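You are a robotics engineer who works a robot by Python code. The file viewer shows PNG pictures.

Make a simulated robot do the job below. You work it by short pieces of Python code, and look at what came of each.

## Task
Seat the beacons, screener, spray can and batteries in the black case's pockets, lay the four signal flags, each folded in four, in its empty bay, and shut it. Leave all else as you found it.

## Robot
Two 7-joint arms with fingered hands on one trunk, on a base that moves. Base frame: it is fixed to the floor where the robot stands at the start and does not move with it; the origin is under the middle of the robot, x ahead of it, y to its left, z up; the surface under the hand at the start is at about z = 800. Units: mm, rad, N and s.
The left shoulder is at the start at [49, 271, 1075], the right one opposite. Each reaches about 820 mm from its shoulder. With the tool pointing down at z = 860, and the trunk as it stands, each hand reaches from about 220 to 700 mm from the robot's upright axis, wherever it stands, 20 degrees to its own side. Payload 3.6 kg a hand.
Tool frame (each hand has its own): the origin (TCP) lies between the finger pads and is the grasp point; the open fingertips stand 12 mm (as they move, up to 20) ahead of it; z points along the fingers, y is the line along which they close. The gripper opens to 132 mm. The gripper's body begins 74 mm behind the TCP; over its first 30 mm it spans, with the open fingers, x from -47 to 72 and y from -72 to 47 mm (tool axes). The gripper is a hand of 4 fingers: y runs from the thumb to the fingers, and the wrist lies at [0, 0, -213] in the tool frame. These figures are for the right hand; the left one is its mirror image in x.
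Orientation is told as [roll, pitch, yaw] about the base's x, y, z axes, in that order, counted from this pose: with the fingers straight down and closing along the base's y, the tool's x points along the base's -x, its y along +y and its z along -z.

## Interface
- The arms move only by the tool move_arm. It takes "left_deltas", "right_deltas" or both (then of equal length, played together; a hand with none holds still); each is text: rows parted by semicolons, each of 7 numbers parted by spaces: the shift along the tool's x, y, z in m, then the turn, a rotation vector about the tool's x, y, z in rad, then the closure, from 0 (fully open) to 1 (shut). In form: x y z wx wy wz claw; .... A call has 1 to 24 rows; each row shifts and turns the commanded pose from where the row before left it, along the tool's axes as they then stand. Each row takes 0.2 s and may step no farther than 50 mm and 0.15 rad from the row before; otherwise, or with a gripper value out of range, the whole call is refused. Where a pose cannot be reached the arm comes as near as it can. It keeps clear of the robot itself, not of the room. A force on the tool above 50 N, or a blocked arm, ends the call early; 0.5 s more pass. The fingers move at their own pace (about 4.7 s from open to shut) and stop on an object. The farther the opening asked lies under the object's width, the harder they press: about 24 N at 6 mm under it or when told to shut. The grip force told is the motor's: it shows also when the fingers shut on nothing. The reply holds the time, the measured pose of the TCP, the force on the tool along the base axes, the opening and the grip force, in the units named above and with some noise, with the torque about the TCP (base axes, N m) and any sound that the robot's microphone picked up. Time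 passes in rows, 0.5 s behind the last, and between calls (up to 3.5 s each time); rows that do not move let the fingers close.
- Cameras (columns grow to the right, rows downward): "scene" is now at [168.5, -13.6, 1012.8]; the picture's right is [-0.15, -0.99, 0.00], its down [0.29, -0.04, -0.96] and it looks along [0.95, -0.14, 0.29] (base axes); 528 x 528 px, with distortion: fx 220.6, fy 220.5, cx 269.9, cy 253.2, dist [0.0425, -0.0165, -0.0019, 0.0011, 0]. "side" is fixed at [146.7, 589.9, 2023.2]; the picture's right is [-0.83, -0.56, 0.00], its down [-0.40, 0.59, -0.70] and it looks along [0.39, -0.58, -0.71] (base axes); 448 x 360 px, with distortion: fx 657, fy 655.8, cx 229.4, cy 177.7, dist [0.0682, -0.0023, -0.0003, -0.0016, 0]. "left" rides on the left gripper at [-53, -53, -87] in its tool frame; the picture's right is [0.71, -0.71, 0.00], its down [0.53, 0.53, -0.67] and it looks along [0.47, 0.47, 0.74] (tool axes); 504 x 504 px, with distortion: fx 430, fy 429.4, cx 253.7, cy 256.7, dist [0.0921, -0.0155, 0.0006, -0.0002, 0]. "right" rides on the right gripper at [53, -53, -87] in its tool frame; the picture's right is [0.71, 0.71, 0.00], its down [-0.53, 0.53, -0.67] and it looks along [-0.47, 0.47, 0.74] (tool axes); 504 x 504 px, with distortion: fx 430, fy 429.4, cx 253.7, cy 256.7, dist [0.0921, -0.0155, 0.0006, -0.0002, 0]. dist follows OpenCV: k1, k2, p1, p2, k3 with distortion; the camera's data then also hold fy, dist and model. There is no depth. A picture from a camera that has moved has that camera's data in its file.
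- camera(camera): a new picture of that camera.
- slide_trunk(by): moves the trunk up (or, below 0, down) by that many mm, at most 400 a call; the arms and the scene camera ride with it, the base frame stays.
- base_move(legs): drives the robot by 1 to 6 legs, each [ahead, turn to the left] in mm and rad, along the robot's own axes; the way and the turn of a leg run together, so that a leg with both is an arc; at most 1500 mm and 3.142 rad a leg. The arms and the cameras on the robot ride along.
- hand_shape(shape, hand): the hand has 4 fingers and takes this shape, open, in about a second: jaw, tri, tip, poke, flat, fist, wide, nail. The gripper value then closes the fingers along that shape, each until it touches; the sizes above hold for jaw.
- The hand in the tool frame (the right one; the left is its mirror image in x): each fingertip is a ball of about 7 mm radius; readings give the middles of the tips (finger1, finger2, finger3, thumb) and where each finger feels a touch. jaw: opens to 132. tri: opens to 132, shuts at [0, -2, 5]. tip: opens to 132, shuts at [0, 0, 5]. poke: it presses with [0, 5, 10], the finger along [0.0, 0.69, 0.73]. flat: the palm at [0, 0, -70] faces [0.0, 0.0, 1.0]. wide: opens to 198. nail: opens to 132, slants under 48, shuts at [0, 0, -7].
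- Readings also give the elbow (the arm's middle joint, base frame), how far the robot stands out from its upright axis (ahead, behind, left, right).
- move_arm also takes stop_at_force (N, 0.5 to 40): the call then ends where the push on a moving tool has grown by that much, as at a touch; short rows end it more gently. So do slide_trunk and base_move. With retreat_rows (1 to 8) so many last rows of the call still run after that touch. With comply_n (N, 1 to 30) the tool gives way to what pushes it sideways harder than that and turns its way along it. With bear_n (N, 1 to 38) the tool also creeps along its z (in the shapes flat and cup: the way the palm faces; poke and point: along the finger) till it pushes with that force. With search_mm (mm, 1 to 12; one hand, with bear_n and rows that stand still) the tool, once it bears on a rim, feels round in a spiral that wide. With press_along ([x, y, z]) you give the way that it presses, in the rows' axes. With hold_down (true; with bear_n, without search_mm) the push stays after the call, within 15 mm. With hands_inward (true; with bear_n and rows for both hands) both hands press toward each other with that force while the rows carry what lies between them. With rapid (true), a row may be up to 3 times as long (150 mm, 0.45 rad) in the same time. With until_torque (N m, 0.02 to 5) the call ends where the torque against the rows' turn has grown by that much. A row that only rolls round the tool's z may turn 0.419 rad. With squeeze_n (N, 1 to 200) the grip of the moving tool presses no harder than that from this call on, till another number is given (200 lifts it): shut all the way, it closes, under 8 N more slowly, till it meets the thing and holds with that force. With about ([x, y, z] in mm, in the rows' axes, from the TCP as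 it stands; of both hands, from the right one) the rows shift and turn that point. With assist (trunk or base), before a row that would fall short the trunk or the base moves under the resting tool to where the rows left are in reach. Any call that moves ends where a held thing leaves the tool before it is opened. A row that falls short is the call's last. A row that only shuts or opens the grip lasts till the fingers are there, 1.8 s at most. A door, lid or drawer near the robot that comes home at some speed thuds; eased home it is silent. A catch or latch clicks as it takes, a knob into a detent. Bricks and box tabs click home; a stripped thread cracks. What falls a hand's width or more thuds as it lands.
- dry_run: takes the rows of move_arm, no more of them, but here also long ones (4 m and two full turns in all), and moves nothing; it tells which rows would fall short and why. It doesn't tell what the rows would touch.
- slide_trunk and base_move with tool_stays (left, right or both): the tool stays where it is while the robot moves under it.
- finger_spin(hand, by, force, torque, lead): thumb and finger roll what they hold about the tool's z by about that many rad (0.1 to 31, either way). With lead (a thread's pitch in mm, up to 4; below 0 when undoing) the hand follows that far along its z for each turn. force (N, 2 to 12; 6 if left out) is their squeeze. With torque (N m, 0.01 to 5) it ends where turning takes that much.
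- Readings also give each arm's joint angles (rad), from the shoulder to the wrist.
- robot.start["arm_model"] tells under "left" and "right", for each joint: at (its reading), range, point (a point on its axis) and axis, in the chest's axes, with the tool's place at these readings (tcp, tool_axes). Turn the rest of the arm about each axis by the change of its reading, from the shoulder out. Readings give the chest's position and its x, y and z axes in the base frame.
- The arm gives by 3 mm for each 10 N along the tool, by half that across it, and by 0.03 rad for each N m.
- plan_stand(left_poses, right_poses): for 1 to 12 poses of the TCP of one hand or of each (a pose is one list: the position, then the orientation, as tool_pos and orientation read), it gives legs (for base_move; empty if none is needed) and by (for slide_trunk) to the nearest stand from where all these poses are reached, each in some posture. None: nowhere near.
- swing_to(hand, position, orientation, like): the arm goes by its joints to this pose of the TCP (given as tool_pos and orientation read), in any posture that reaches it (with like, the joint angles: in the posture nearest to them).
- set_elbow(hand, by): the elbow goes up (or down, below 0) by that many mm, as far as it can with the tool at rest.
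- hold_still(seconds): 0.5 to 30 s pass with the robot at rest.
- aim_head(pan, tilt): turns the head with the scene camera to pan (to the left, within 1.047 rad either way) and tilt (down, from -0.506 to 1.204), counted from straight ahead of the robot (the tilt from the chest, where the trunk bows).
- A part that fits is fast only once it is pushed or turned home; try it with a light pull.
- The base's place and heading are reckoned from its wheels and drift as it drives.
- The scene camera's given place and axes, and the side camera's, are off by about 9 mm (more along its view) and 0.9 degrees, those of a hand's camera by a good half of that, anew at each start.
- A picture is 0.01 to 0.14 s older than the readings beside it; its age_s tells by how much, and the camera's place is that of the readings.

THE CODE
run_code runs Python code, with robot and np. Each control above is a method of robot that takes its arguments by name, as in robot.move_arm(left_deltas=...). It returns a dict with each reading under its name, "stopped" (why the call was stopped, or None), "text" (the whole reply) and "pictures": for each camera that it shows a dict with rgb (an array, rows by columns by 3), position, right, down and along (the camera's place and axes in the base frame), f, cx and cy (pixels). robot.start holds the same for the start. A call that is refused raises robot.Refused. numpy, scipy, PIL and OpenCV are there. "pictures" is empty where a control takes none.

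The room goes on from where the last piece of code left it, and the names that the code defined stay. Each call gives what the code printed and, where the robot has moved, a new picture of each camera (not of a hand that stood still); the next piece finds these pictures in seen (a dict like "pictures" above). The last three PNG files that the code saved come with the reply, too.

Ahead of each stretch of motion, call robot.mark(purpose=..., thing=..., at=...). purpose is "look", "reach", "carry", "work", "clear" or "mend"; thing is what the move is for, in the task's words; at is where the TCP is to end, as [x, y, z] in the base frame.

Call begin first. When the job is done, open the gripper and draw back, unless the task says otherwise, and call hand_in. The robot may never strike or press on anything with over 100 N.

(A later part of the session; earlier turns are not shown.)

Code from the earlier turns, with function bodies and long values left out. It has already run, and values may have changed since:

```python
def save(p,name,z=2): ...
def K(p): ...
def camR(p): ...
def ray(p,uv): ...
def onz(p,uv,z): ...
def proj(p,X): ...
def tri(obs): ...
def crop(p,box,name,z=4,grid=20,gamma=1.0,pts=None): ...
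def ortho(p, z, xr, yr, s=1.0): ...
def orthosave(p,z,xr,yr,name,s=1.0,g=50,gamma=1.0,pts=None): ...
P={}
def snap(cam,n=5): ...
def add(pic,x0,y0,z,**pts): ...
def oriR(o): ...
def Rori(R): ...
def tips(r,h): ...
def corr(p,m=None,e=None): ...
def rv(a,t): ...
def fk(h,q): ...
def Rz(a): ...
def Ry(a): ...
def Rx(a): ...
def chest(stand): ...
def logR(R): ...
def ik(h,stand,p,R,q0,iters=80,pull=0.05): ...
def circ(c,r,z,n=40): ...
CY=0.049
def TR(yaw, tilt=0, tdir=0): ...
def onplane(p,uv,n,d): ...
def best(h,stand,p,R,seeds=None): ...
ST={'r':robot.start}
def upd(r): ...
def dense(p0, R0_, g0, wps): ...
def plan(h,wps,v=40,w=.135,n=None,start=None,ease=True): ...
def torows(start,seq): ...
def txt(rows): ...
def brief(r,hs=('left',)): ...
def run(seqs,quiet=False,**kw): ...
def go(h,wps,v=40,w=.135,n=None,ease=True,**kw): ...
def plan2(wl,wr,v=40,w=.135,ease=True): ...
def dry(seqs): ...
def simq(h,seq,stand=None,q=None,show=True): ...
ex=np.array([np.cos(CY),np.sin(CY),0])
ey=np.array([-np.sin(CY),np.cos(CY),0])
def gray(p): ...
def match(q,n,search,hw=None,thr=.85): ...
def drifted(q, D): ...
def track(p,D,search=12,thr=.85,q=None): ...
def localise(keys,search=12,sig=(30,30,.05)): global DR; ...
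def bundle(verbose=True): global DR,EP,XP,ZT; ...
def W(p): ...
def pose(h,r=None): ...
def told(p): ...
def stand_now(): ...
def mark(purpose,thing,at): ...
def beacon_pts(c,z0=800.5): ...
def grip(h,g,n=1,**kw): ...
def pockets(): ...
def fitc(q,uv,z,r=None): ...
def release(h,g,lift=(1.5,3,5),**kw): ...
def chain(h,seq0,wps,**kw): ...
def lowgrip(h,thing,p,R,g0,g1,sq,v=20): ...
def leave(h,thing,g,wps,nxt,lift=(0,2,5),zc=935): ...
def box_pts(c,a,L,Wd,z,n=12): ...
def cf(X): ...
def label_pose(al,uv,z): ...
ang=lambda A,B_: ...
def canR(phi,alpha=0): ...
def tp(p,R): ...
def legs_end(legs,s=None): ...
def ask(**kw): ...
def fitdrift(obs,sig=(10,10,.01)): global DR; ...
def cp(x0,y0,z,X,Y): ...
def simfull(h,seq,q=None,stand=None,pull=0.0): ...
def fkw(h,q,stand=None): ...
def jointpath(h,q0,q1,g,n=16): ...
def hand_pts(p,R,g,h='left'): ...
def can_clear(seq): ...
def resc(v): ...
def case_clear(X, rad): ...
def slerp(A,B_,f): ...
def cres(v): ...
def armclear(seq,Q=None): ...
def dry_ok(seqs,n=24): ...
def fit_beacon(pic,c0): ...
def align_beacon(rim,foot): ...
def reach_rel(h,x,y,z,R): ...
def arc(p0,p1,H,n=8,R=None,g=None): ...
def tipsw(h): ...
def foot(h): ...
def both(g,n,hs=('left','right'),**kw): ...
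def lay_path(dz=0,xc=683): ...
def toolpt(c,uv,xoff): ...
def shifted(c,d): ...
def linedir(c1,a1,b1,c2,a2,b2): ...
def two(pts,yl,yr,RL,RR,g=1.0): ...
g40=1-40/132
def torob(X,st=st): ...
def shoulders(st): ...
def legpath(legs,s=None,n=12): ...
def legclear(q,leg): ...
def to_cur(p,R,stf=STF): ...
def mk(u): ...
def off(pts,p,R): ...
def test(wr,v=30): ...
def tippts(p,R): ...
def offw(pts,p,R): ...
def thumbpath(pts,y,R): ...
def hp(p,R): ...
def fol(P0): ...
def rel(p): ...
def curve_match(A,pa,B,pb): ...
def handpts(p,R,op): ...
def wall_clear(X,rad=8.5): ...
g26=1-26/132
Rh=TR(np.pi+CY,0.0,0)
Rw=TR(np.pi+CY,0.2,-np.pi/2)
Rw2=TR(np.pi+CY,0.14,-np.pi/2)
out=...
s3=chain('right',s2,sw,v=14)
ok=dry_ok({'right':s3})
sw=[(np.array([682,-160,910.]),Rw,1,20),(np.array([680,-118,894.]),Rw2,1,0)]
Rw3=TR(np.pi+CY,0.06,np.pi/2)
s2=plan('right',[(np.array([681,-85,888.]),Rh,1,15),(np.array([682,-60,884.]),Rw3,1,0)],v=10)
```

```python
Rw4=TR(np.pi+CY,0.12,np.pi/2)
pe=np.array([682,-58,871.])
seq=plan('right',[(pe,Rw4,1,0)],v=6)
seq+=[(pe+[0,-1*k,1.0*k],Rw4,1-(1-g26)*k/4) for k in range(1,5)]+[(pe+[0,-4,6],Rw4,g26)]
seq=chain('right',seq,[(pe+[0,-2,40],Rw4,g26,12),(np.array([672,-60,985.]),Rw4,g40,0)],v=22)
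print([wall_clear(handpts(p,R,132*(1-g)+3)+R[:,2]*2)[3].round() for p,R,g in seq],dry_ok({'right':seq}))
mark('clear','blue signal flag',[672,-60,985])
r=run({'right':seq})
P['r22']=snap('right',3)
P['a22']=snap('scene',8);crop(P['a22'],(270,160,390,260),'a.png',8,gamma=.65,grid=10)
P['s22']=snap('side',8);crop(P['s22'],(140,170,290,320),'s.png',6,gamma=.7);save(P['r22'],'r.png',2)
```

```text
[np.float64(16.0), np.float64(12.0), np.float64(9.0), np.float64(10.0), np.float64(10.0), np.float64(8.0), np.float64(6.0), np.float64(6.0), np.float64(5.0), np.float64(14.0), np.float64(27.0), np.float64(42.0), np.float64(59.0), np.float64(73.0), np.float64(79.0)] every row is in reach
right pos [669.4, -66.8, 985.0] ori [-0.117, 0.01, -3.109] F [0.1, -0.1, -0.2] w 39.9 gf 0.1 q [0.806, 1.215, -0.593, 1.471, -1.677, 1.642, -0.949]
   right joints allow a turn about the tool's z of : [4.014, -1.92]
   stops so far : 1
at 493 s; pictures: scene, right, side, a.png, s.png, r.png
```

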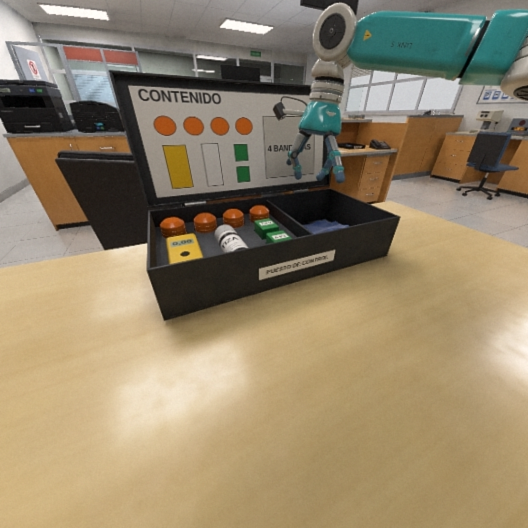

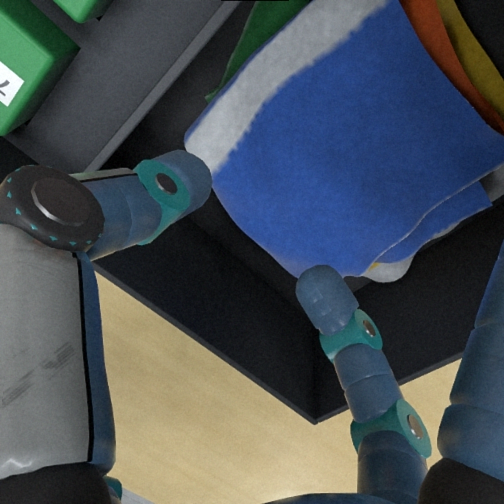

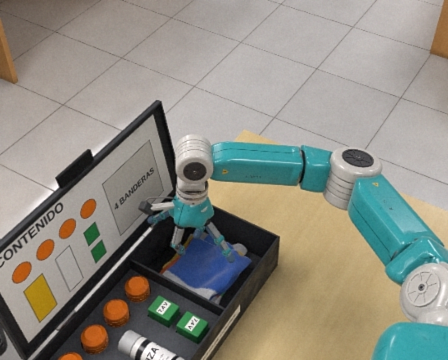

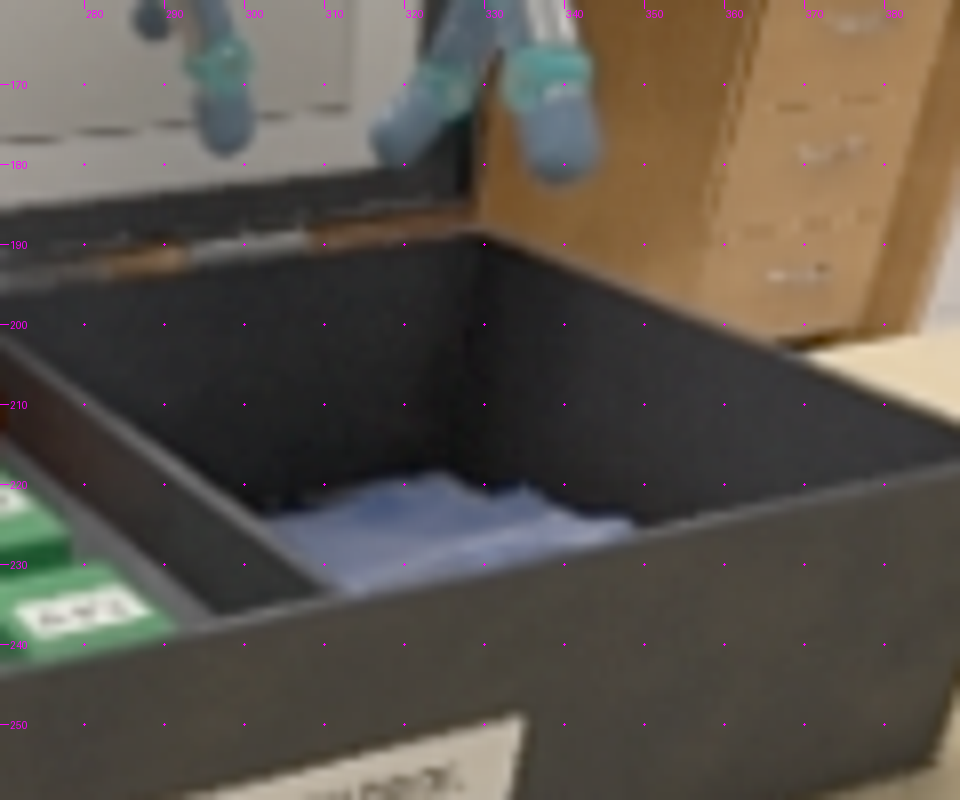

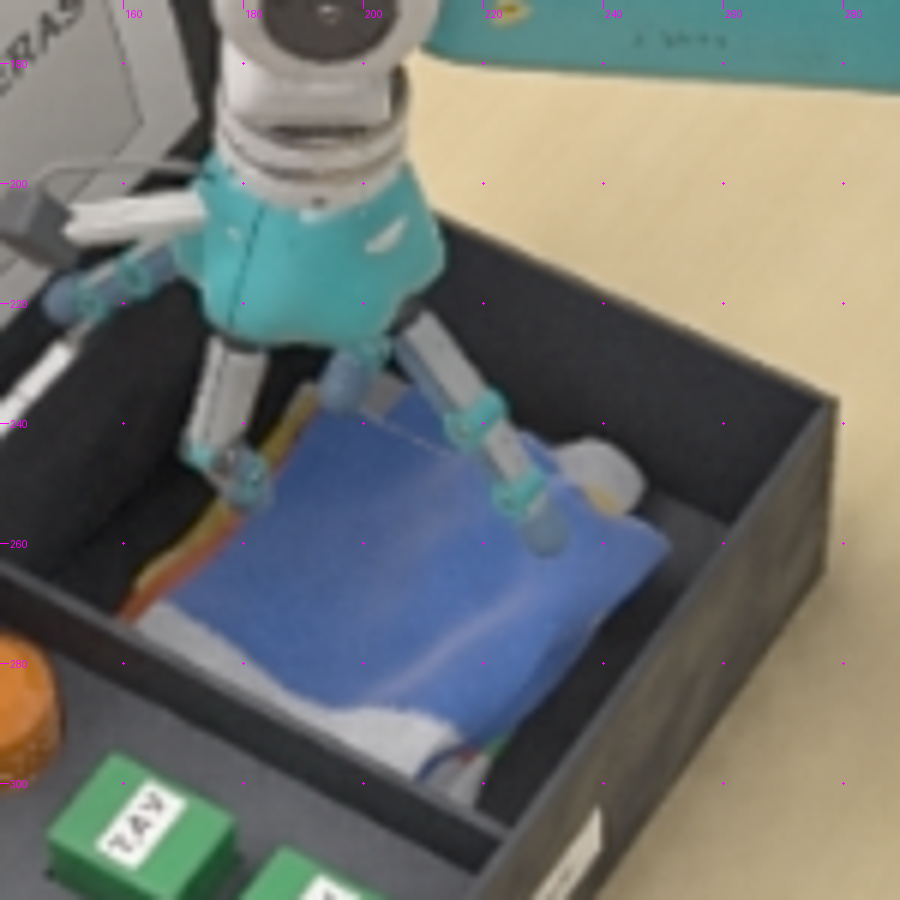

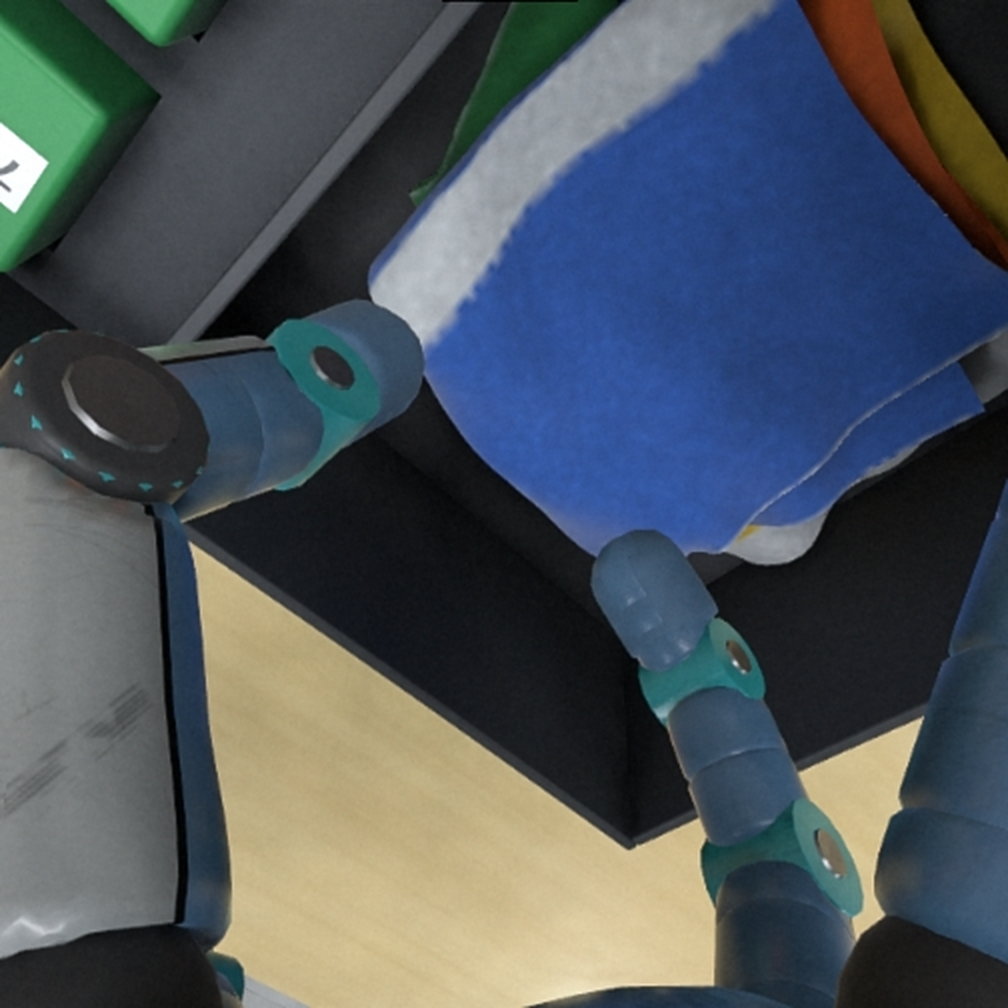

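```python
A=W('a22');B=W('s22');C=W('r22')
def cf(X): L=X-XP['FRT'];return np.array([L@ex,L@ey,X[2]]).round(1)
print('blue near fold',tri([(C,(186,140)),(B,(210,298))]));print('blue near end',tri([(A,(349,225.5)),(B,(251,260.5))]))
print('layer2 far corner',tri([(C,(492,206)),(B,(208,233))]))
P['a23']=snap('scene',16);P['s23']=snap('side',16)
crop(P['a23'],(135,180,345,225),'a.png',6,gamma=.55,grid=10)
crop(P['s13'],(40,185,200,340),'s.png',7,gamma=.55,grid=10)
crop(P['a23'],(100,55,345,110),'b.png',5,gamma=.5,grid=10)
print(XP.keys())
```

```text
blue near fold (array([617.717, -45.921, 847.214]), [np.float64(3.6277544406371933), np.float64(3.627754440637307)])
blue near end (array([ 587.974, -139.922,  889.746]), [np.float64(14.218562386557682), np.float64(14.218562386557883)])
layer2 far corner (array([ 729.479, -201.111,  833.944]), [np.float64(0.4033700388402794), np.float64(0.403370038840471)])
dict_keys(['FRT', 'FLT', 'FLB', 'BLT', 'LTR', 'LBR', 'LBL', 'LTL', 'p4', 'p3', 'p2', 'p1', 'g1FR', 'g1FL', 'g1NL', 'g1NR', 'g2FR', 'g2FL', 'g2NL', 'wFR', 'wFL', 'sFR', 'sFL', 'bBL', 'bTL', 'b1a', 'b1b', 'b1c', 'b1d', 'yBL', 'yBR', 'FRB', 'BRT', 'cTL', 'cTR', 'cBL', 'cBR', 'c1', 'c2', 'c3', 'c4', 'yTL', 'yTR', 'bTR', 'bBR', 'tabTL', 'tabTR', 'lidTR', 'b2FL', 'b2FR', 'b2NR', 'b2NL', 'dFL', 'dFR', 'dNR', 'dNL', 'btn', 'grFL', 'redFR', 'bluNR', 'tFL', 'bluNL', 'redFL', 'redNR', 'tNL', 'redNL', 'grNL', 'grFR', 'gsR', 'gsL', 'tFR', 'canT', 'bfarT', 'bcaseT'])
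at 493 s; pictures: a.png, s.png, b.png
```

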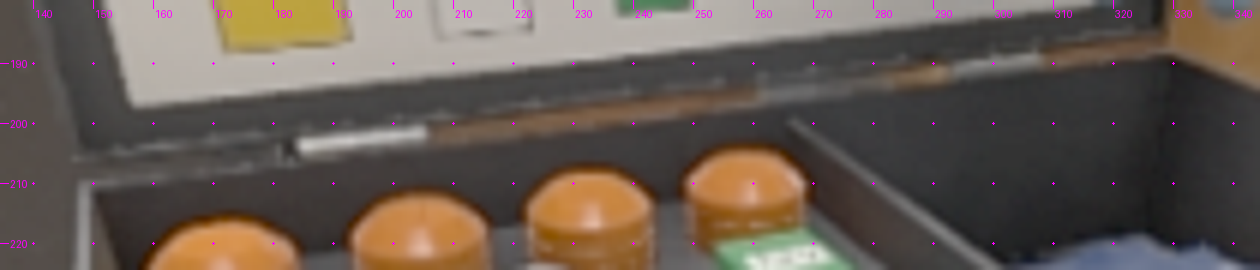

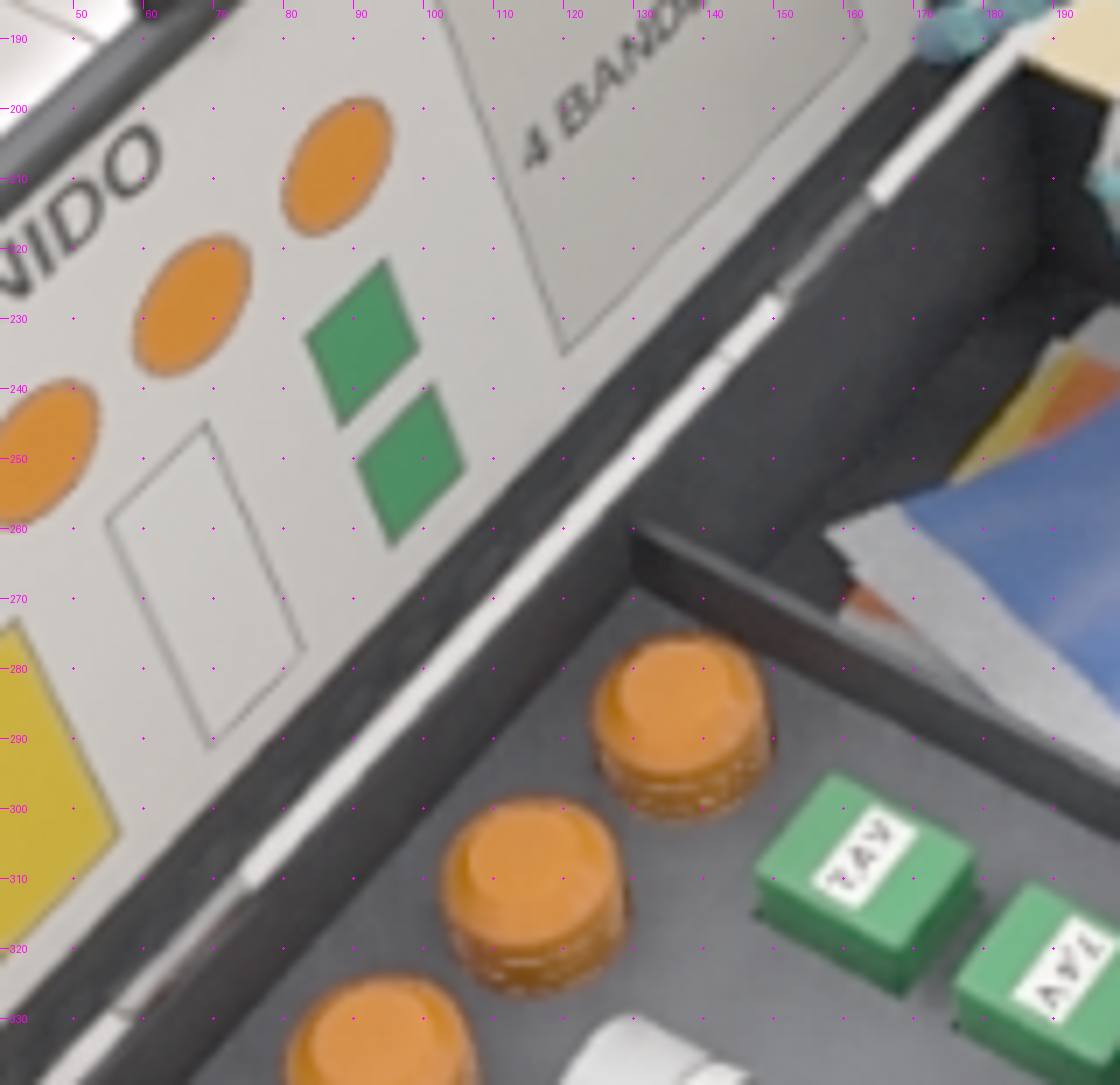

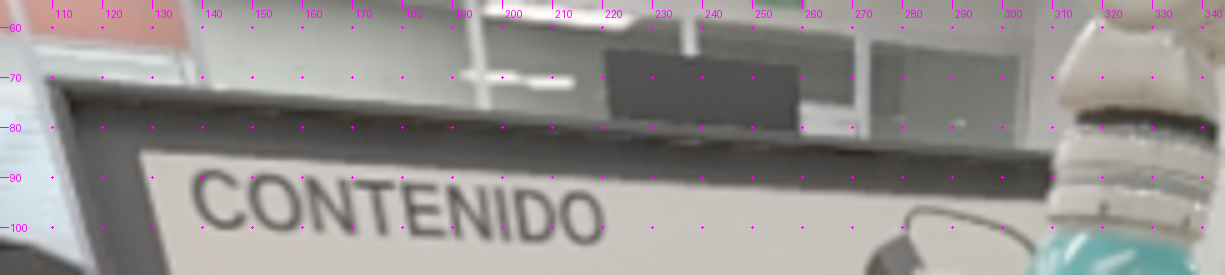

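```python
A=W('a23');B=W('s13')
for n,a,b in [('hL1',(184,203.8),(57,329.5)),('hL2',(205.5,201.5),(75,310.5)),('hR1',(292.5,191),(150.5,227.5)),('hR2',(308,189.3),(165,212)),
              ('tabTL',(220.3,64.5),(55,177.5)),('tabTR',(259,67.5),(89.5,149)),('tabBL',(222,77.7),(60.5,188)),('tabBR',(259.3,80),(93.3,158.8))]:
    X,e=tri([(A,a),(B,b)]);print(n,X.round(1),cf(X),round(e[0],1))
for k in ('tabTL','tabTR','lidTR','BRT','BLT','cTL','cTR','cBL','cBR','FLT','LTR','LBR','LBL','LTL'): print(k,cf(XP[k]))
for k in ('FRT','FLT','BRT','BLT','tabTL','tabTR','cTL','cBR'): print(k,np.round(proj(A,XP[k]),1),np.round(proj(B,XP[k]),1))
```

```text
hL1 [792.2 207.2 910.9] [251.1 428.6 910.9] 0.9
hL2 [793.7 156.8 910.7] [250.1 378.3 910.7] 0.7
hR1 [805.7 -91.3 910.5] [250.  129.9 910.5] 1.1
hR2 [ 808.  -144.7  909.9] [249.7  76.4 909.9] 1.9
tabTL [ 857.2   78.1 1181. ] [ 309.8  296.5 1181. ] 0.5
tabTR [ 857.   -10.3 1182. ] [ 305.2  208.2 1182. ] 1.1
tabBL [ 849.4   78.3 1158.5] [ 302.   297.1 1158.5] 0.6
tabBR [ 851.8   -9.5 1159.7] [ 300.   209.3 1159.7] 1.7
tabTL [ 308.3  297.4 1179.8]
tabTR [ 306.   209.4 1180.7]
lidTR [ 298.6   -1.5 1155.3]
BRT [247.3  -0.8 905.5]
BLT [249.7 507.1 905.6]
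cTL [ 304.3  485.1 1136.6]
cTR [ 301.5   22.7 1136.7]
cBL [266.5 484.5 928.1]
cBR [264.4  22.9 929.1]
FLT [  0.5 508.  905.5]
LTR [ -1.9 168.6 861.1]
LBR [ -2.2 168.5 834.9]
LBL [ -1.5 340.1 834.7]
LTL [ -2.  339.3 861.2]
FRT [399.6 216.2] [278.3 235.9]
FLT [146.9 269.4] [137.6 433.5]
BRT [330.1 188. ] [184.5 192.9]
BLT [148.4 210.2] [ 28.5 364.2]
tabTL [220.3  65. ] [ 55.3 178.8]
tabTR [258.8  68.1] [ 88.4 150.1]
cTL [126.8  84.3] [-16.4 267.7]
cBR [321.6 179.6] [172.  189.4]
at 493 s; pictures: none, as the robot has not moved
```

```python
HU,HZ=250.5,910.5
def lidpt(al,r,n,v=245):
    u=HU-r*np.sin(al)+n*np.cos(al);z=HZ+r*np.cos(al)+n*np.sin(al)
    X=XP['FRT']+u*ex+v*ey;X[2]=z;return X
def lidco(X,al):
    L=np.atleast_2d(X)-XP['FRT'];u=L@ex-HU;z=np.atleast_2d(X)[:,2]-HZ
    return np.c_[-u*np.sin(al)+z*np.cos(al),u*np.cos(al)+z*np.sin(al),L@ey]
def lidpose(ald,thd,r=267,n=8,yaw=1.5*np.pi,v=245):
    R=TR(yaw+CY,np.radians(thd),CY);return lidpt(np.radians(ald),r,n,v)-5*R[:,2],R
p0,R0_=pose('right')
for yaw in (1.5*np.pi,0.5*np.pi):
  for th in (24,28,32,36,40):
    p,R=lidpose(-10.2,th,yaw=yaw)
    pre=[(np.array([720,-20,1120.]),slerp(R0_,R,.6),g26,40),(p+[-25,0,45],R,g26,15),(p,R,g26,0)]
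    s=plan('right',pre,v=35)
    arc=[(*lidpose(a,t,yaw=yaw),g26) for a,t in zip(np.linspace(-10.2,90,22),np.interp(np.linspace(-10.2,90,22),[-10.2,0,20,45,70,90],[th,th-12,24,42,62,76]))]
    Q,E,PT=simfull('right',s+arc)
    print(round(yaw,2),th,'err',np.max(E).round(4),'q at tab',Q[len(s)].round(2),'end',Q[-1].round(2),PT[-1,3].round());print('   ',dry_ok({'right':s+arc})[:200])
```

```text
4.71 24 err 162.779 q at tab [ 1.58  0.83 -0.85  0.61 -2.01  1.54 -2.81] end [ 1.57  0.45 -2.56  2.39 -2.85  2.    0.07] [ 504.   31. 1201.]
    right hand would fall short: row 20, 21, 22, 23, 24 (row 20: joint 4 at its end (1 is at the shoulder); short by 31.0 mm and 0.087 rad; another posture of the arm reaches the last pose; with assist th
4.71 28 err 162.6739 q at tab [ 1.51  0.9  -0.84  0.8  -2.03  1.51 -2.71] end [ 1.57  0.45 -2.56  2.39 -2.85  2.    0.07] [ 504.   31. 1201.]
    right hand would fall short: row 20, 21, 22, 23, 24 (row 20: joint 4 at its end (1 is at the shoulder); short by 31.0 mm and 0.087 rad; another posture of the arm reaches the last pose; with assist th
4.71 32 err 162.5717 q at tab [ 1.46  0.95 -0.82  0.94 -2.05  1.46 -2.63] end [ 1.57  0.45 -2.56  2.39 -2.85  2.    0.07] [ 504.   31. 1201.]
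    right hand would fall short: row 20, 21, 22, 23, 24 (row 20: joint 4 at its end (1 is at the shoulder); short by 31.0 mm and 0.087 rad; another posture of the arm reaches the last pose; with assist th
4.71 36 err 162.4675 q at tab [ 1.41  0.99 -0.82  1.06 -2.08  1.42 -2.57] end [ 1.57  0.45 -2.56  2.39 -2.85  2.    0.07] [ 504.   31. 1201.]
    right hand would fall short: row 20, 21, 22, 23, 24 (row 20: joint 4 at its end (1 is at the shoulder); short by 31.0 mm and 0.087 rad; another posture of the arm reaches the last pose; with assist th
4.71 40 err 162.3478 q at tab [ 1.37  1.03 -0.81  1.16 -2.12  1.37 -2.5 ] end [ 1.57  0.45 -2.56  2.39 -2.85  2.    0.07] [ 504.   31. 1201.]
    right hand would fall short: row 20, 21, 22, 23, 24 (row 20: joint 4 at its end (1 is at the shoulder); short by 31.0 mm and 0.087 rad; another posture of the arm reaches the last pose; with assist th
1.57 24 err 164.1637 q at tab [ 1.55  0.8  -0.71  0.6  -2.14  1.57  0.31] end [ 1.53  0.55 -2.56  2.39 -2.85  2.    2.99] [ 509.   -2. 1196.]
    right hand would fall short: row 20, 21, 22, 23, 24 (row 20: joint 4 at its end (1 is at the shoulder); short by 31.0 mm and 0.087 rad; another posture of the arm reaches the last pose; with assist th
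1.57 28 err 164.1727 q at tab [ 1.47  0.86 -0.68  0.8  -2.16  1.56  0.4 ] end [ 1.53  0.55 -2.56  2.39 -2.85  2.    2.99] [ 509.   -2. 1196.]
    right hand would fall short: row 20, 21, 22, 23, 24 (row 20: joint 4 at its end (1 is at the shoulder); short by 31.0 mm and 0.087 rad; another posture of the arm reaches the last pose; with assist th
1.57 32 err 164.1965 q at tab [ 1.41  0.9  -0.65  0.94 -2.19  1.53  0.47] end [ 1.53  0.55 -2.56  2.39 -2.85  2.    2.99] [ 509.   -2. 1196.]
    right hand would fall short: row 20, 21, 22, 23, 24 (row 20: joint 4 at its end (1 is at the shoulder); short by 31.0 mm and 0.087 rad; another posture of the arm reaches the last pose; with assist th
1.57 36 err 164.2295 q at tab [ 1.35  0.93 -0.63  1.06 -2.22  1.49  0.52] end [ 1.53  0.55 -2.56  2.39 -2.85  2.    2.99] [ 509.   -2. 1196.]
    right hand would fall short: row 20, 21, 22, 23, 24 (row 20: joint 4 at its end (1 is at the shoulder); short by 31.0 mm and 0.087 rad; another posture of the arm reaches the last pose; with assist th
1.57 40 err 164.2705 q at tab [ 1.29  0.95 -0.61  1.16 -2.26  1.46  0.58] end [ 1.53  0.55 -2.56  2.39 -2.85  2.    2.99] [ 509.   -2. 1196.]
    right hand would fall short: row 20, 21, 22, 23, 24 (row 20: joint 4 at its end (1 is at the shoulder); short by 31.0 mm and 0.087 rad; another posture of the arm reaches the last pose; with assist th
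at 493 s; pictures: scene, side
```

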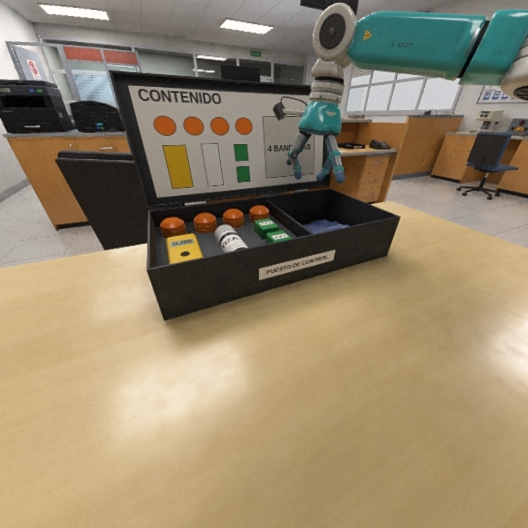

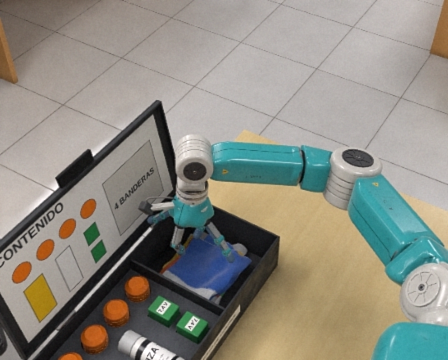

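```python
print([l for l in ST['r']['text'].split('\n') if 'trunk' in l.lower() or 'chest' in l.lower()])
print([l[:300] for l in robot.start['text'].split('\n') if 'trunk' in l.lower()][:5] if 'text' in robot.start else robot.start.keys())
print({k:v for k,v in ST['r'].items() if 'trunk' in k or 'chest' in k})
als=np.linspace(-10.2,90,22)
for dz in (100,150,200):
 for yaw in (1.5*np.pi,0.5*np.pi):
  for th,te in ((16,75),(20,68)):
    p,R=lidpose(-10.2,th,yaw=yaw);D=np.array([0,0,dz])
    pre=[(np.array([720,-20,1190.])-D,slerp(R0_,R,.6),g26,40),(p+[-15,0,45]-D,R,g26,15),(p-D,R,g26,0)]
    s=plan('right',pre,v=35)
    arc=[]
    for a in als:
        q,R=lidpose(a,np.interp(a,[-10.2,0,20,45,70,90],[th,th-6,20,40,te-14,te]),yaw=yaw);arc.append((q-D,R,g26))
    Q,E,PT=simfull('right',s+arc)
    print(dz,round(yaw,2),th,te,'err',np.max(E).round(3),'q tab',Q[len(s)].round(2),'end',Q[-1].round(2),(PT[-1,3]+D).round());print('   ',dry_ok({'right':s+arc})[:160])
```

```text
['trunk travel left (down, up): [-481.0, 195.0]', 'chest position: [66.9, 215.8, 1204.5]', 'chest axes: [[0.9511, 0.3085, -0.0141], [-0.3085, 0.9512, 0.0], [0.0134, 0.0044, 0.9999]]']
['trunk travel left (down, up): [-317.0, 359.0]']
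{'trunk travel left (down, up)': [-481.0, 195.0], 'chest position': [66.9, 215.8, 1204.5], 'chest axes': [[0.9511, 0.3085, -0.0141], [-0.3085, 0.9512, 0.0], [0.0134, 0.0044, 0.9999]]}
100 4.71 16 75 err 179.798 q tab [ 1.55  0.64 -0.88  0.22 -1.98  1.43 -2.99] end [ 1.33  0.38 -2.56  2.04 -2.85  2.    0.05] [ 488.   25. 1218.]
    right hand would fall short: row 9, 10, 20, 21, 22, 23, 24 (row 9: joint 7 at its end (1 is at the shoulder); short by 5.0 mm and 0.017 rad; another posture of 
100 4.71 20 68 err 182.844 q tab [ 1.42  0.8  -0.86  0.63 -1.99  1.44 -2.78] end [ 1.39  0.43 -2.56  2.12 -2.85  1.89  0.02] [ 497.   19. 1242.]
    right hand would fall short: row 20, 21, 22, 23, 24 (row 20: joint 5 at its end (1 is at the shoulder); short by 5.0 mm and 0.017 rad; another posture of the ar
100 1.57 16 75 err 194.487 q tab [ 1.54  0.63 -0.74  0.22 -2.12  1.45  0.15] end [ 1.3   0.45 -2.56  2.05 -2.85  2.    2.99] [ 491.    1. 1215.]
    right hand would fall short: row 9, 10, 20, 21, 22, 23, 24 (row 9: the arm is stretched; short by 5.0 mm and 0.017 rad; another posture of the arm reaches the l
100 1.57 20 68 err 192.809 q tab [ 1.39  0.76 -0.71  0.63 -2.13  1.49  0.34] end [ 1.36  0.5  -2.56  2.13 -2.85  1.89  2.99] [ 500.   -5. 1240.]
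    right hand would fall short: row 20, 21, 22, 23, 24 (row 20: joint 5 at its end (1 is at the shoulder); short by 6.0 mm and 0.017 rad; another posture of the ar
150 4.71 16 75 err 187.04 q tab [ 1.43  0.68 -0.88  0.38 -1.98  1.38 -2.9 ] end [ 1.2   0.33 -2.56  1.85 -2.85  1.94  0.04] [ 472.   22. 1228.]
    right hand would fall short: row 20, 21, 22, 23, 24 (row 20: joint 5 at its end (1 is at the shoulder); short by 38.0 mm and 0.122 rad; another posture of the a
150 4.71 20 68 err 170.465 q tab [ 1.33  0.78 -0.87  0.67 -2.    1.37 -2.75] end [ 1.27  0.37 -2.56  1.94 -2.85  1.83  0.02] [ 483.   18. 1251.]
    right hand would fall short: row 20, 21, 22, 23, 24 (row 20: joint 5 at its end (1 is at the shoulder); short by 27.0 mm and 0.052 rad; another posture of the a
150 1.57 16 75 err 196.386 q tab [ 1.41  0.66 -0.72  0.38 -2.13  1.41  0.22] end [ 1.18  0.39 -2.56  1.86 -2.85  1.94  2.99] [ 475.    2. 1226.]
    right hand would fall short: row 10, 20, 21, 22, 23, 24 (row 10: the arm is stretched; short by 8.0 mm and 0.0 rad; another posture of the arm reaches the last 
150 1.57 20 68 err 179.806 q tab [ 1.29  0.75 -0.69  0.67 -2.15  1.42  0.36] end [ 1.24  0.44 -2.56  1.94 -2.85  1.83  2.99] [ 486.   -3. 1249.]
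    right hand would fall short: row 20, 21, 22, 23, 24 (row 20: joint 5 at its end (1 is at the shoulder); short by 28.0 mm and 0.052 rad; another posture of the a
200 4.71 16 75 err 171.59 q tab [ 1.37  0.63 -0.89  0.32 -1.97  1.29 -2.93] end [ 1.08  0.29 -2.56  1.63 -2.85  1.86  0.02] [ 450.   17. 1239.]
    right hand would fall short: row 10, 19, 20, 21, 22, 23, 24 (row 10: the arm is stretched; short by 11.0 mm and 0.0 rad; another posture of the arm reaches the 
200 4.71 20 68 err 156.707 q tab [ 1.26  0.75 -0.88  0.64 -2.01  1.28 -2.75] end [ 1.15  0.33 -2.56  1.73 -2.85  1.76  0.01] [ 464.   16. 1261.]
    right hand would fall short: row 20, 21, 22, 23, 24 (row 20: joint 5 at its end (1 is at the shoulder); short by 46.0 mm and 0.105 rad; another posture of the a
200 1.57 16 75 err 178.945 q tab [ 1.35  0.61 -0.71  0.32 -2.14  1.32  0.2 ] end [ 1.06  0.33 -2.56  1.64 -2.85  1.86  2.99] [ 453.    2. 1239.]
    right hand would fall short: row 10, 19, 20, 21, 22, 23, 24 (row 10: the arm is stretched; short by 10.0 mm and 0.0 rad; another posture of the arm reaches the 
200 1.57 20 68 err 165.714 q tab [ 1.22  0.71 -0.68  0.64 -2.18  1.33  0.35] end [ 1.13  0.38 -2.56  1.74 -2.85  1.76  2.99] [ 467.   -2. 1260.]
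    right hand would fall short: row 19, 20, 21, 22, 23, 24 (row 19: joint 5 at its end (1 is at the shoulder); short by 4.0 mm and 0.017 rad; another posture of th
at 493 s; pictures: scene, side
```

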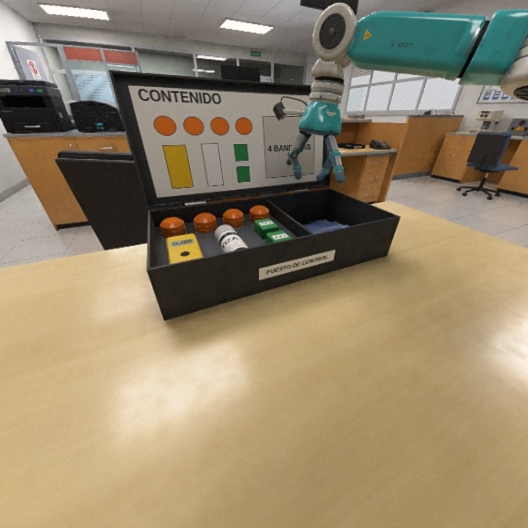

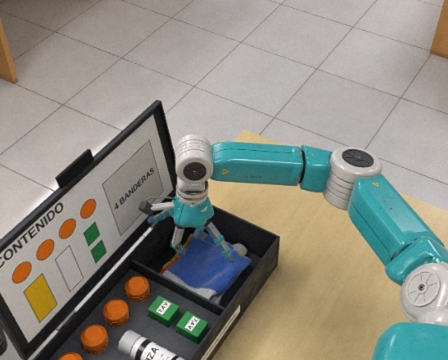

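```python
def arcseq(th0,te,yaw,dz=0,v=245,n=20):
    D=np.array([0,0,dz]);out=[]
    for a in np.linspace(-10.2,90,n):
        q,R=lidpose(a,np.interp(a,[-10.2,0,15,45,70,90],[th0,th0-6,th0-5,30,te-8,te]),yaw=yaw,v=v);out.append((q-D,R,g26))
    return out
def dry_txt(seq): return robot.dry_run(right_deltas=txt(torows(pose('right'),seq)))['text']
for dz in (0,-80,80):
 for yaw in (1.5*np.pi,):
  for th,te in ((24,42),(24,48),(24,54),(24,60)):
    arc=arcseq(th,te,yaw,dz);p,R,_=arc[0];D=np.array([0,0,dz])
    pre=[(np.array([720,-20,1140.])-D,slerp(R0_,R,.6),g26,40),(p+[-35,0,35],R,g26,15),(p,R,g26,0)]
    s=plan('right',pre,v=35)
    Q,E,PT=simfull('right',s+arc)
    s4=[s[i] for i in np.linspace(len(s)/4,len(s)-1,4).astype(int)]
    print(dz,round(yaw,2),th,te,'err',np.max(E).round(3),'q tab',Q[len(s)].round(2),'end',Q[-1].round(2),(PT[-1,3]+D).round());print('   ',dry_txt(s4+arc).split('\n')[0][:170])
```

```text
0 4.71 24 42 err 17.886 q tab [ 1.58  0.83 -0.85  0.61 -2.01  1.54 -2.81] end [ 0.42  1.28 -0.89  2.5  -2.85  1.49 -1.54] [ 368. -283. 1117.]
    every row is in reach
0 4.71 24 48 err 58.396 q tab [ 1.58  0.83 -0.85  0.61 -2.01  1.54 -2.81] end [ 0.44  1.29 -1.    2.5  -2.85  1.52 -1.46] [ 369. -282. 1117.]
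    right hand would fall short: row 20, 21, 22, 23, 24 (row 20: joint 4 at its end (1 is at the shoulder); short by 6.0 mm and 0.017 rad; another posture of the arm reaches 
0 4.71 24 54 err 113.394 q tab [ 1.58  0.83 -0.85  0.61 -2.01  1.54 -2.81] end [ 0.61  1.31 -1.29  2.5  -2.85  1.59 -1.29] [ 389. -273. 1135.]
    right hand would fall short: row 20, 21, 22, 23, 24 (row 20: joint 4, 6 at its end (1 is at the shoulder); short by 22.0 mm and 0.052 rad; another posture of the arm reac
0 4.71 24 60 err 154.526 q tab [ 1.58  0.83 -0.85  0.61 -2.01  1.54 -2.81] end [ 1.01  1.27 -1.85  2.5  -2.85  1.74 -1.  ] [ 437. -234. 1172.]
    right hand would fall short: row 19, 20, 21, 22, 23, 24 (row 19: joint 4 at its end (1 is at the shoulder); short by 12.0 mm and 0.035 rad; another posture of the arm rea
-80 4.71 24 42 err 49.888 q tab [ 1.8   0.76 -0.94  0.34 -1.99  1.59 -2.93] end [ 0.59  1.43 -0.75  2.5  -2.53  1.57 -1.52] [ 381. -288. 1097.]
    right hand would fall short: row 4, 5, 6, 21, 22, 23, 24 (row 4: the arm is stretched; short by 25.0 mm and 0.087 rad; another posture of the arm reaches the last pose; w
-80 4.71 24 48 err 65.257 q tab [ 1.8   0.76 -0.94  0.34 -1.99  1.59 -2.93] end [ 0.46  1.37 -0.7   2.5  -2.73  1.62 -1.55] [ 371. -291. 1070.]
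    right hand would fall short: row 4, 5, 6, 20, 21, 22, 23, 24 (row 4: the arm is stretched; short by 25.0 mm and 0.087 rad; the last pose is in reach with the trunk moved 
-80 4.71 24 54 err 80.188 q tab [ 1.8   0.76 -0.94  0.34 -1.99  1.59 -2.93] end [ 0.43  1.36 -0.78  2.5  -2.85  1.64 -1.51] [ 367. -292. 1062.]
    right hand would fall short: row 4, 5, 6, 20, 21, 22, 23, 24 (row 4: the arm is stretched; short by 25.0 mm and 0.087 rad; the last pose is in reach with the trunk moved 
-80 4.71 24 60 err 115.678 q tab [ 1.8   0.76 -0.94  0.34 -1.99  1.59 -2.93] end [ 0.64  1.42 -1.13  2.5  -2.85  1.69 -1.32] [ 385. -285. 1089.]
    right hand would fall short: row 4, 5, 6, 19, 20, 21, 22, 23, 24 (row 4: the arm is stretched; short by 25.0 mm and 0.087 rad; the last pose is in reach with the trunk mo
80 4.71 24 42 err 66.974 q tab [ 1.4   0.86 -0.85  0.79 -2.01  1.44 -2.7 ] end [ 0.44  1.21 -1.14  2.35 -2.85  1.37 -1.43] [ 370. -271. 1173.]
    right hand would fall short: row 23, 24 (row 23: joint 5 at its end (1 is at the shoulder); short by 11.0 mm and 0.017 rad; another posture of the arm reaches the last po
80 4.71 24 48 err 116.765 q tab [ 1.4   0.86 -0.85  0.79 -2.01  1.44 -2.7 ] end [ 0.55  1.22 -1.35  2.39 -2.85  1.45 -1.28] [ 385. -263. 1183.]
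    right hand would fall short: row 22, 23, 24 (row 22: joint 5 at its end (1 is at the shoulder); short by 18.0 mm and 0.035 rad; another posture of the arm reaches the las
80 4.71 24 54 err 157.694 q tab [ 1.4   0.86 -0.85  0.79 -2.01  1.44 -2.7 ] end [ 0.78  1.2  -1.69  2.41 -2.85  1.57 -1.07] [ 417. -240. 1202.]
    right hand would fall short: row 21, 22, 23, 24 (row 21: joint 4, 5 at its end (1 is at the shoulder); short by 22.0 mm and 0.035 rad; another posture of the arm reaches 
80 4.71 24 60 err 169.36 q tab [ 1.4   0.86 -0.85  0.79 -2.01  1.44 -2.7 ] end [ 1.41  0.74 -2.56  2.3  -2.85  1.77 -0.3 ] [ 507.  -72. 1260.]
    right hand would fall short: row 20, 21, 22, 23, 24 (row 20: joint 4, 5 at its end (1 is at the shoulder); short by 17.0 mm and 0.052 rad; another posture of the arm reac
at 493 s; pictures: scene, side
```

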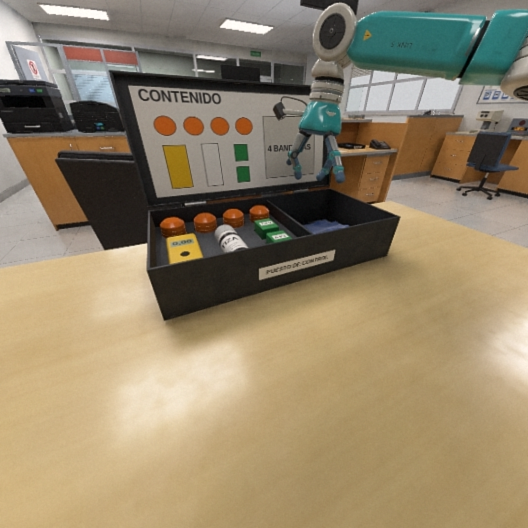

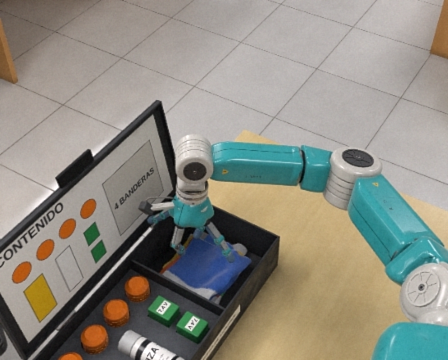

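```python
def cage(ald,thd,rf,nf,op,v=248):
    R=TR(1.5*np.pi+CY,np.radians(thd),CY)
    F=lidpt(np.radians(ald),rf,nf,v)
    return F-R[:,1]*(7+op/2)-5*R[:,2],R,1-op/132
A0=-10.2
p,R,g=cage(A0,30,297,-30,27)
p0,R0_=pose('right')
s2=plan('right',[(np.array([715,-25,1110.]),slerp(R0_,R,.6),g,40),(p,R,g,0)],v=32)
hook=[cage(A0,29,292,-10,27),cage(A0,28,289,5,27),cage(A0,28,286,17,27),cage(A0,27,279,21.5,27),cage(A0,27,270,21.5,27)]
print(len(s2),dry_txt(s2+hook).split('\n')[0])
Q,E,PT=simfull('right',s2+hook);print(Q[-6:].round(2),E.max())
def lid_clear(X,al,rad=8):
    c=lidco(X,np.radians(al));r_,n_,v_=c.T
    def box(r0,r1,n0,n1,v0,v1):
        return np.sqrt(np.maximum(np.maximum(r0-r_,r_-r1),0)**2+np.maximum(np.maximum(n0-n_,n_-n1),0)**2+np.maximum(np.maximum(v0-v_,v_-v1),0)**2)-rad
    return np.minimum(box(0,251.5,-3,15,0,508),box(251,277,6,10.5,209,297))
for q,R,g in s2+hook:
    c=lid_clear(handpts(q,R,132*(1-g)),A0);print(q.round(),c.min().round(1),c.argmin())
```

```text
14 every row is in reach
[[ 1.44  1.05 -0.78  1.2  -2.    1.62 -2.5 ]
 [ 1.47  1.   -0.8   1.06 -2.01  1.59 -2.57]
 [ 1.5   0.95 -0.82  0.93 -2.02  1.56 -2.64]
 [ 1.52  0.91 -0.83  0.84 -2.03  1.53 -2.69]
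 [ 1.52  0.89 -0.83  0.79 -2.03  1.52 -2.71]
 [ 1.49  0.9  -0.83  0.83 -2.03  1.52 -2.69]] 0.00016840247817325555
[674. -57. 994.] 40.5 0
[ 680.  -53. 1011.] 39.9 0
[ 686.  -48. 1027.] 40.7 0
[ 692.  -43. 1043.] 42.7 0
[ 697.  -39. 1060.] 46.0 0
[ 703.  -34. 1076.] 50.5 0
[ 709.  -30. 1093.] 56.1 0
[ 717.  -24. 1110.] 59.7 0
[ 732.  -15. 1127.] 58.2 0
[ 749.   -5. 1146.] 54.1 0
[ 767.    5. 1164.] 45.4 8
[ 784.   16. 1182.] 39.6 8
[ 797.   23. 1196.] 34.8 6
[ 803.   27. 1202.] 33.2 6
[ 822.   28. 1194.] 13.9 6
[ 836.   28. 1189.] 4.0 6
[ 847.   29. 1184.] 3.1 6
[ 850.   29. 1176.] 0.6 7
[ 849.   29. 1168.] 0.2 7
at 493 s; pictures: scene, side
```

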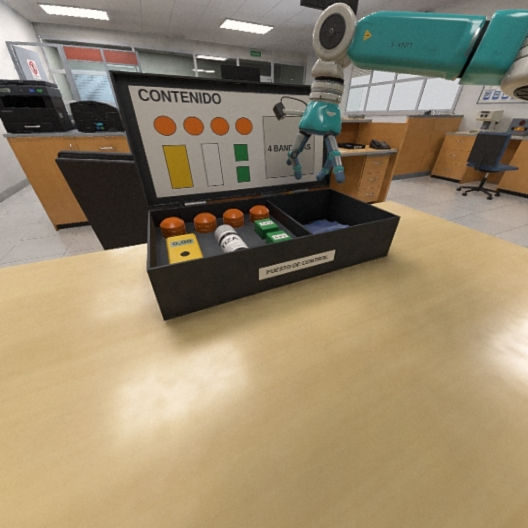

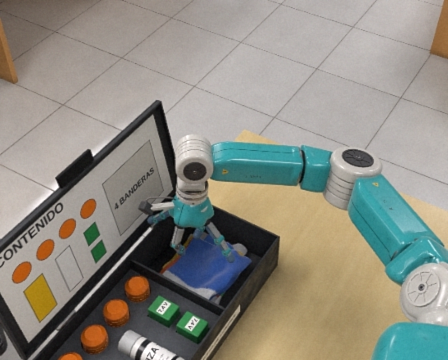

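```python
p,R,g=cage(A0,29,297,-22,34)
s2=plan('right',[(np.array([715,-25,1110.]),slerp(R0_,R,.6),g,40),(p,R,g,0)],v=32)
mark('reach','lid of the black case',cage(A0,27,270,22,34)[0])
r=run({'right':s2})
P['r24']=snap('right',6);save(P['r24'],'r.png',2)
P['s24']=snap('side',8);crop(P['s24'],(20,90,300,360),'s.png',4,gamma=.7)
P['a24']=snap('scene',8);crop(P['a24'],(170,0,340,130),'a.png',6,gamma=.6,grid=10)
```

```text
right pos [807.3, 17.7, 1198.9] ori [0.503, 0.007, -1.532] F [0.5, -0.3, 0.0] w 34.6 gf 0.1 q [1.456, 1.016, -0.806, 1.101, -1.984, 1.604, -2.555]
   right joints allow a turn about the tool's z of : [5.934, -0.349]
   stops so far : 1
at 496 s; pictures: scene, right, side, r.png, s.png, a.png
```

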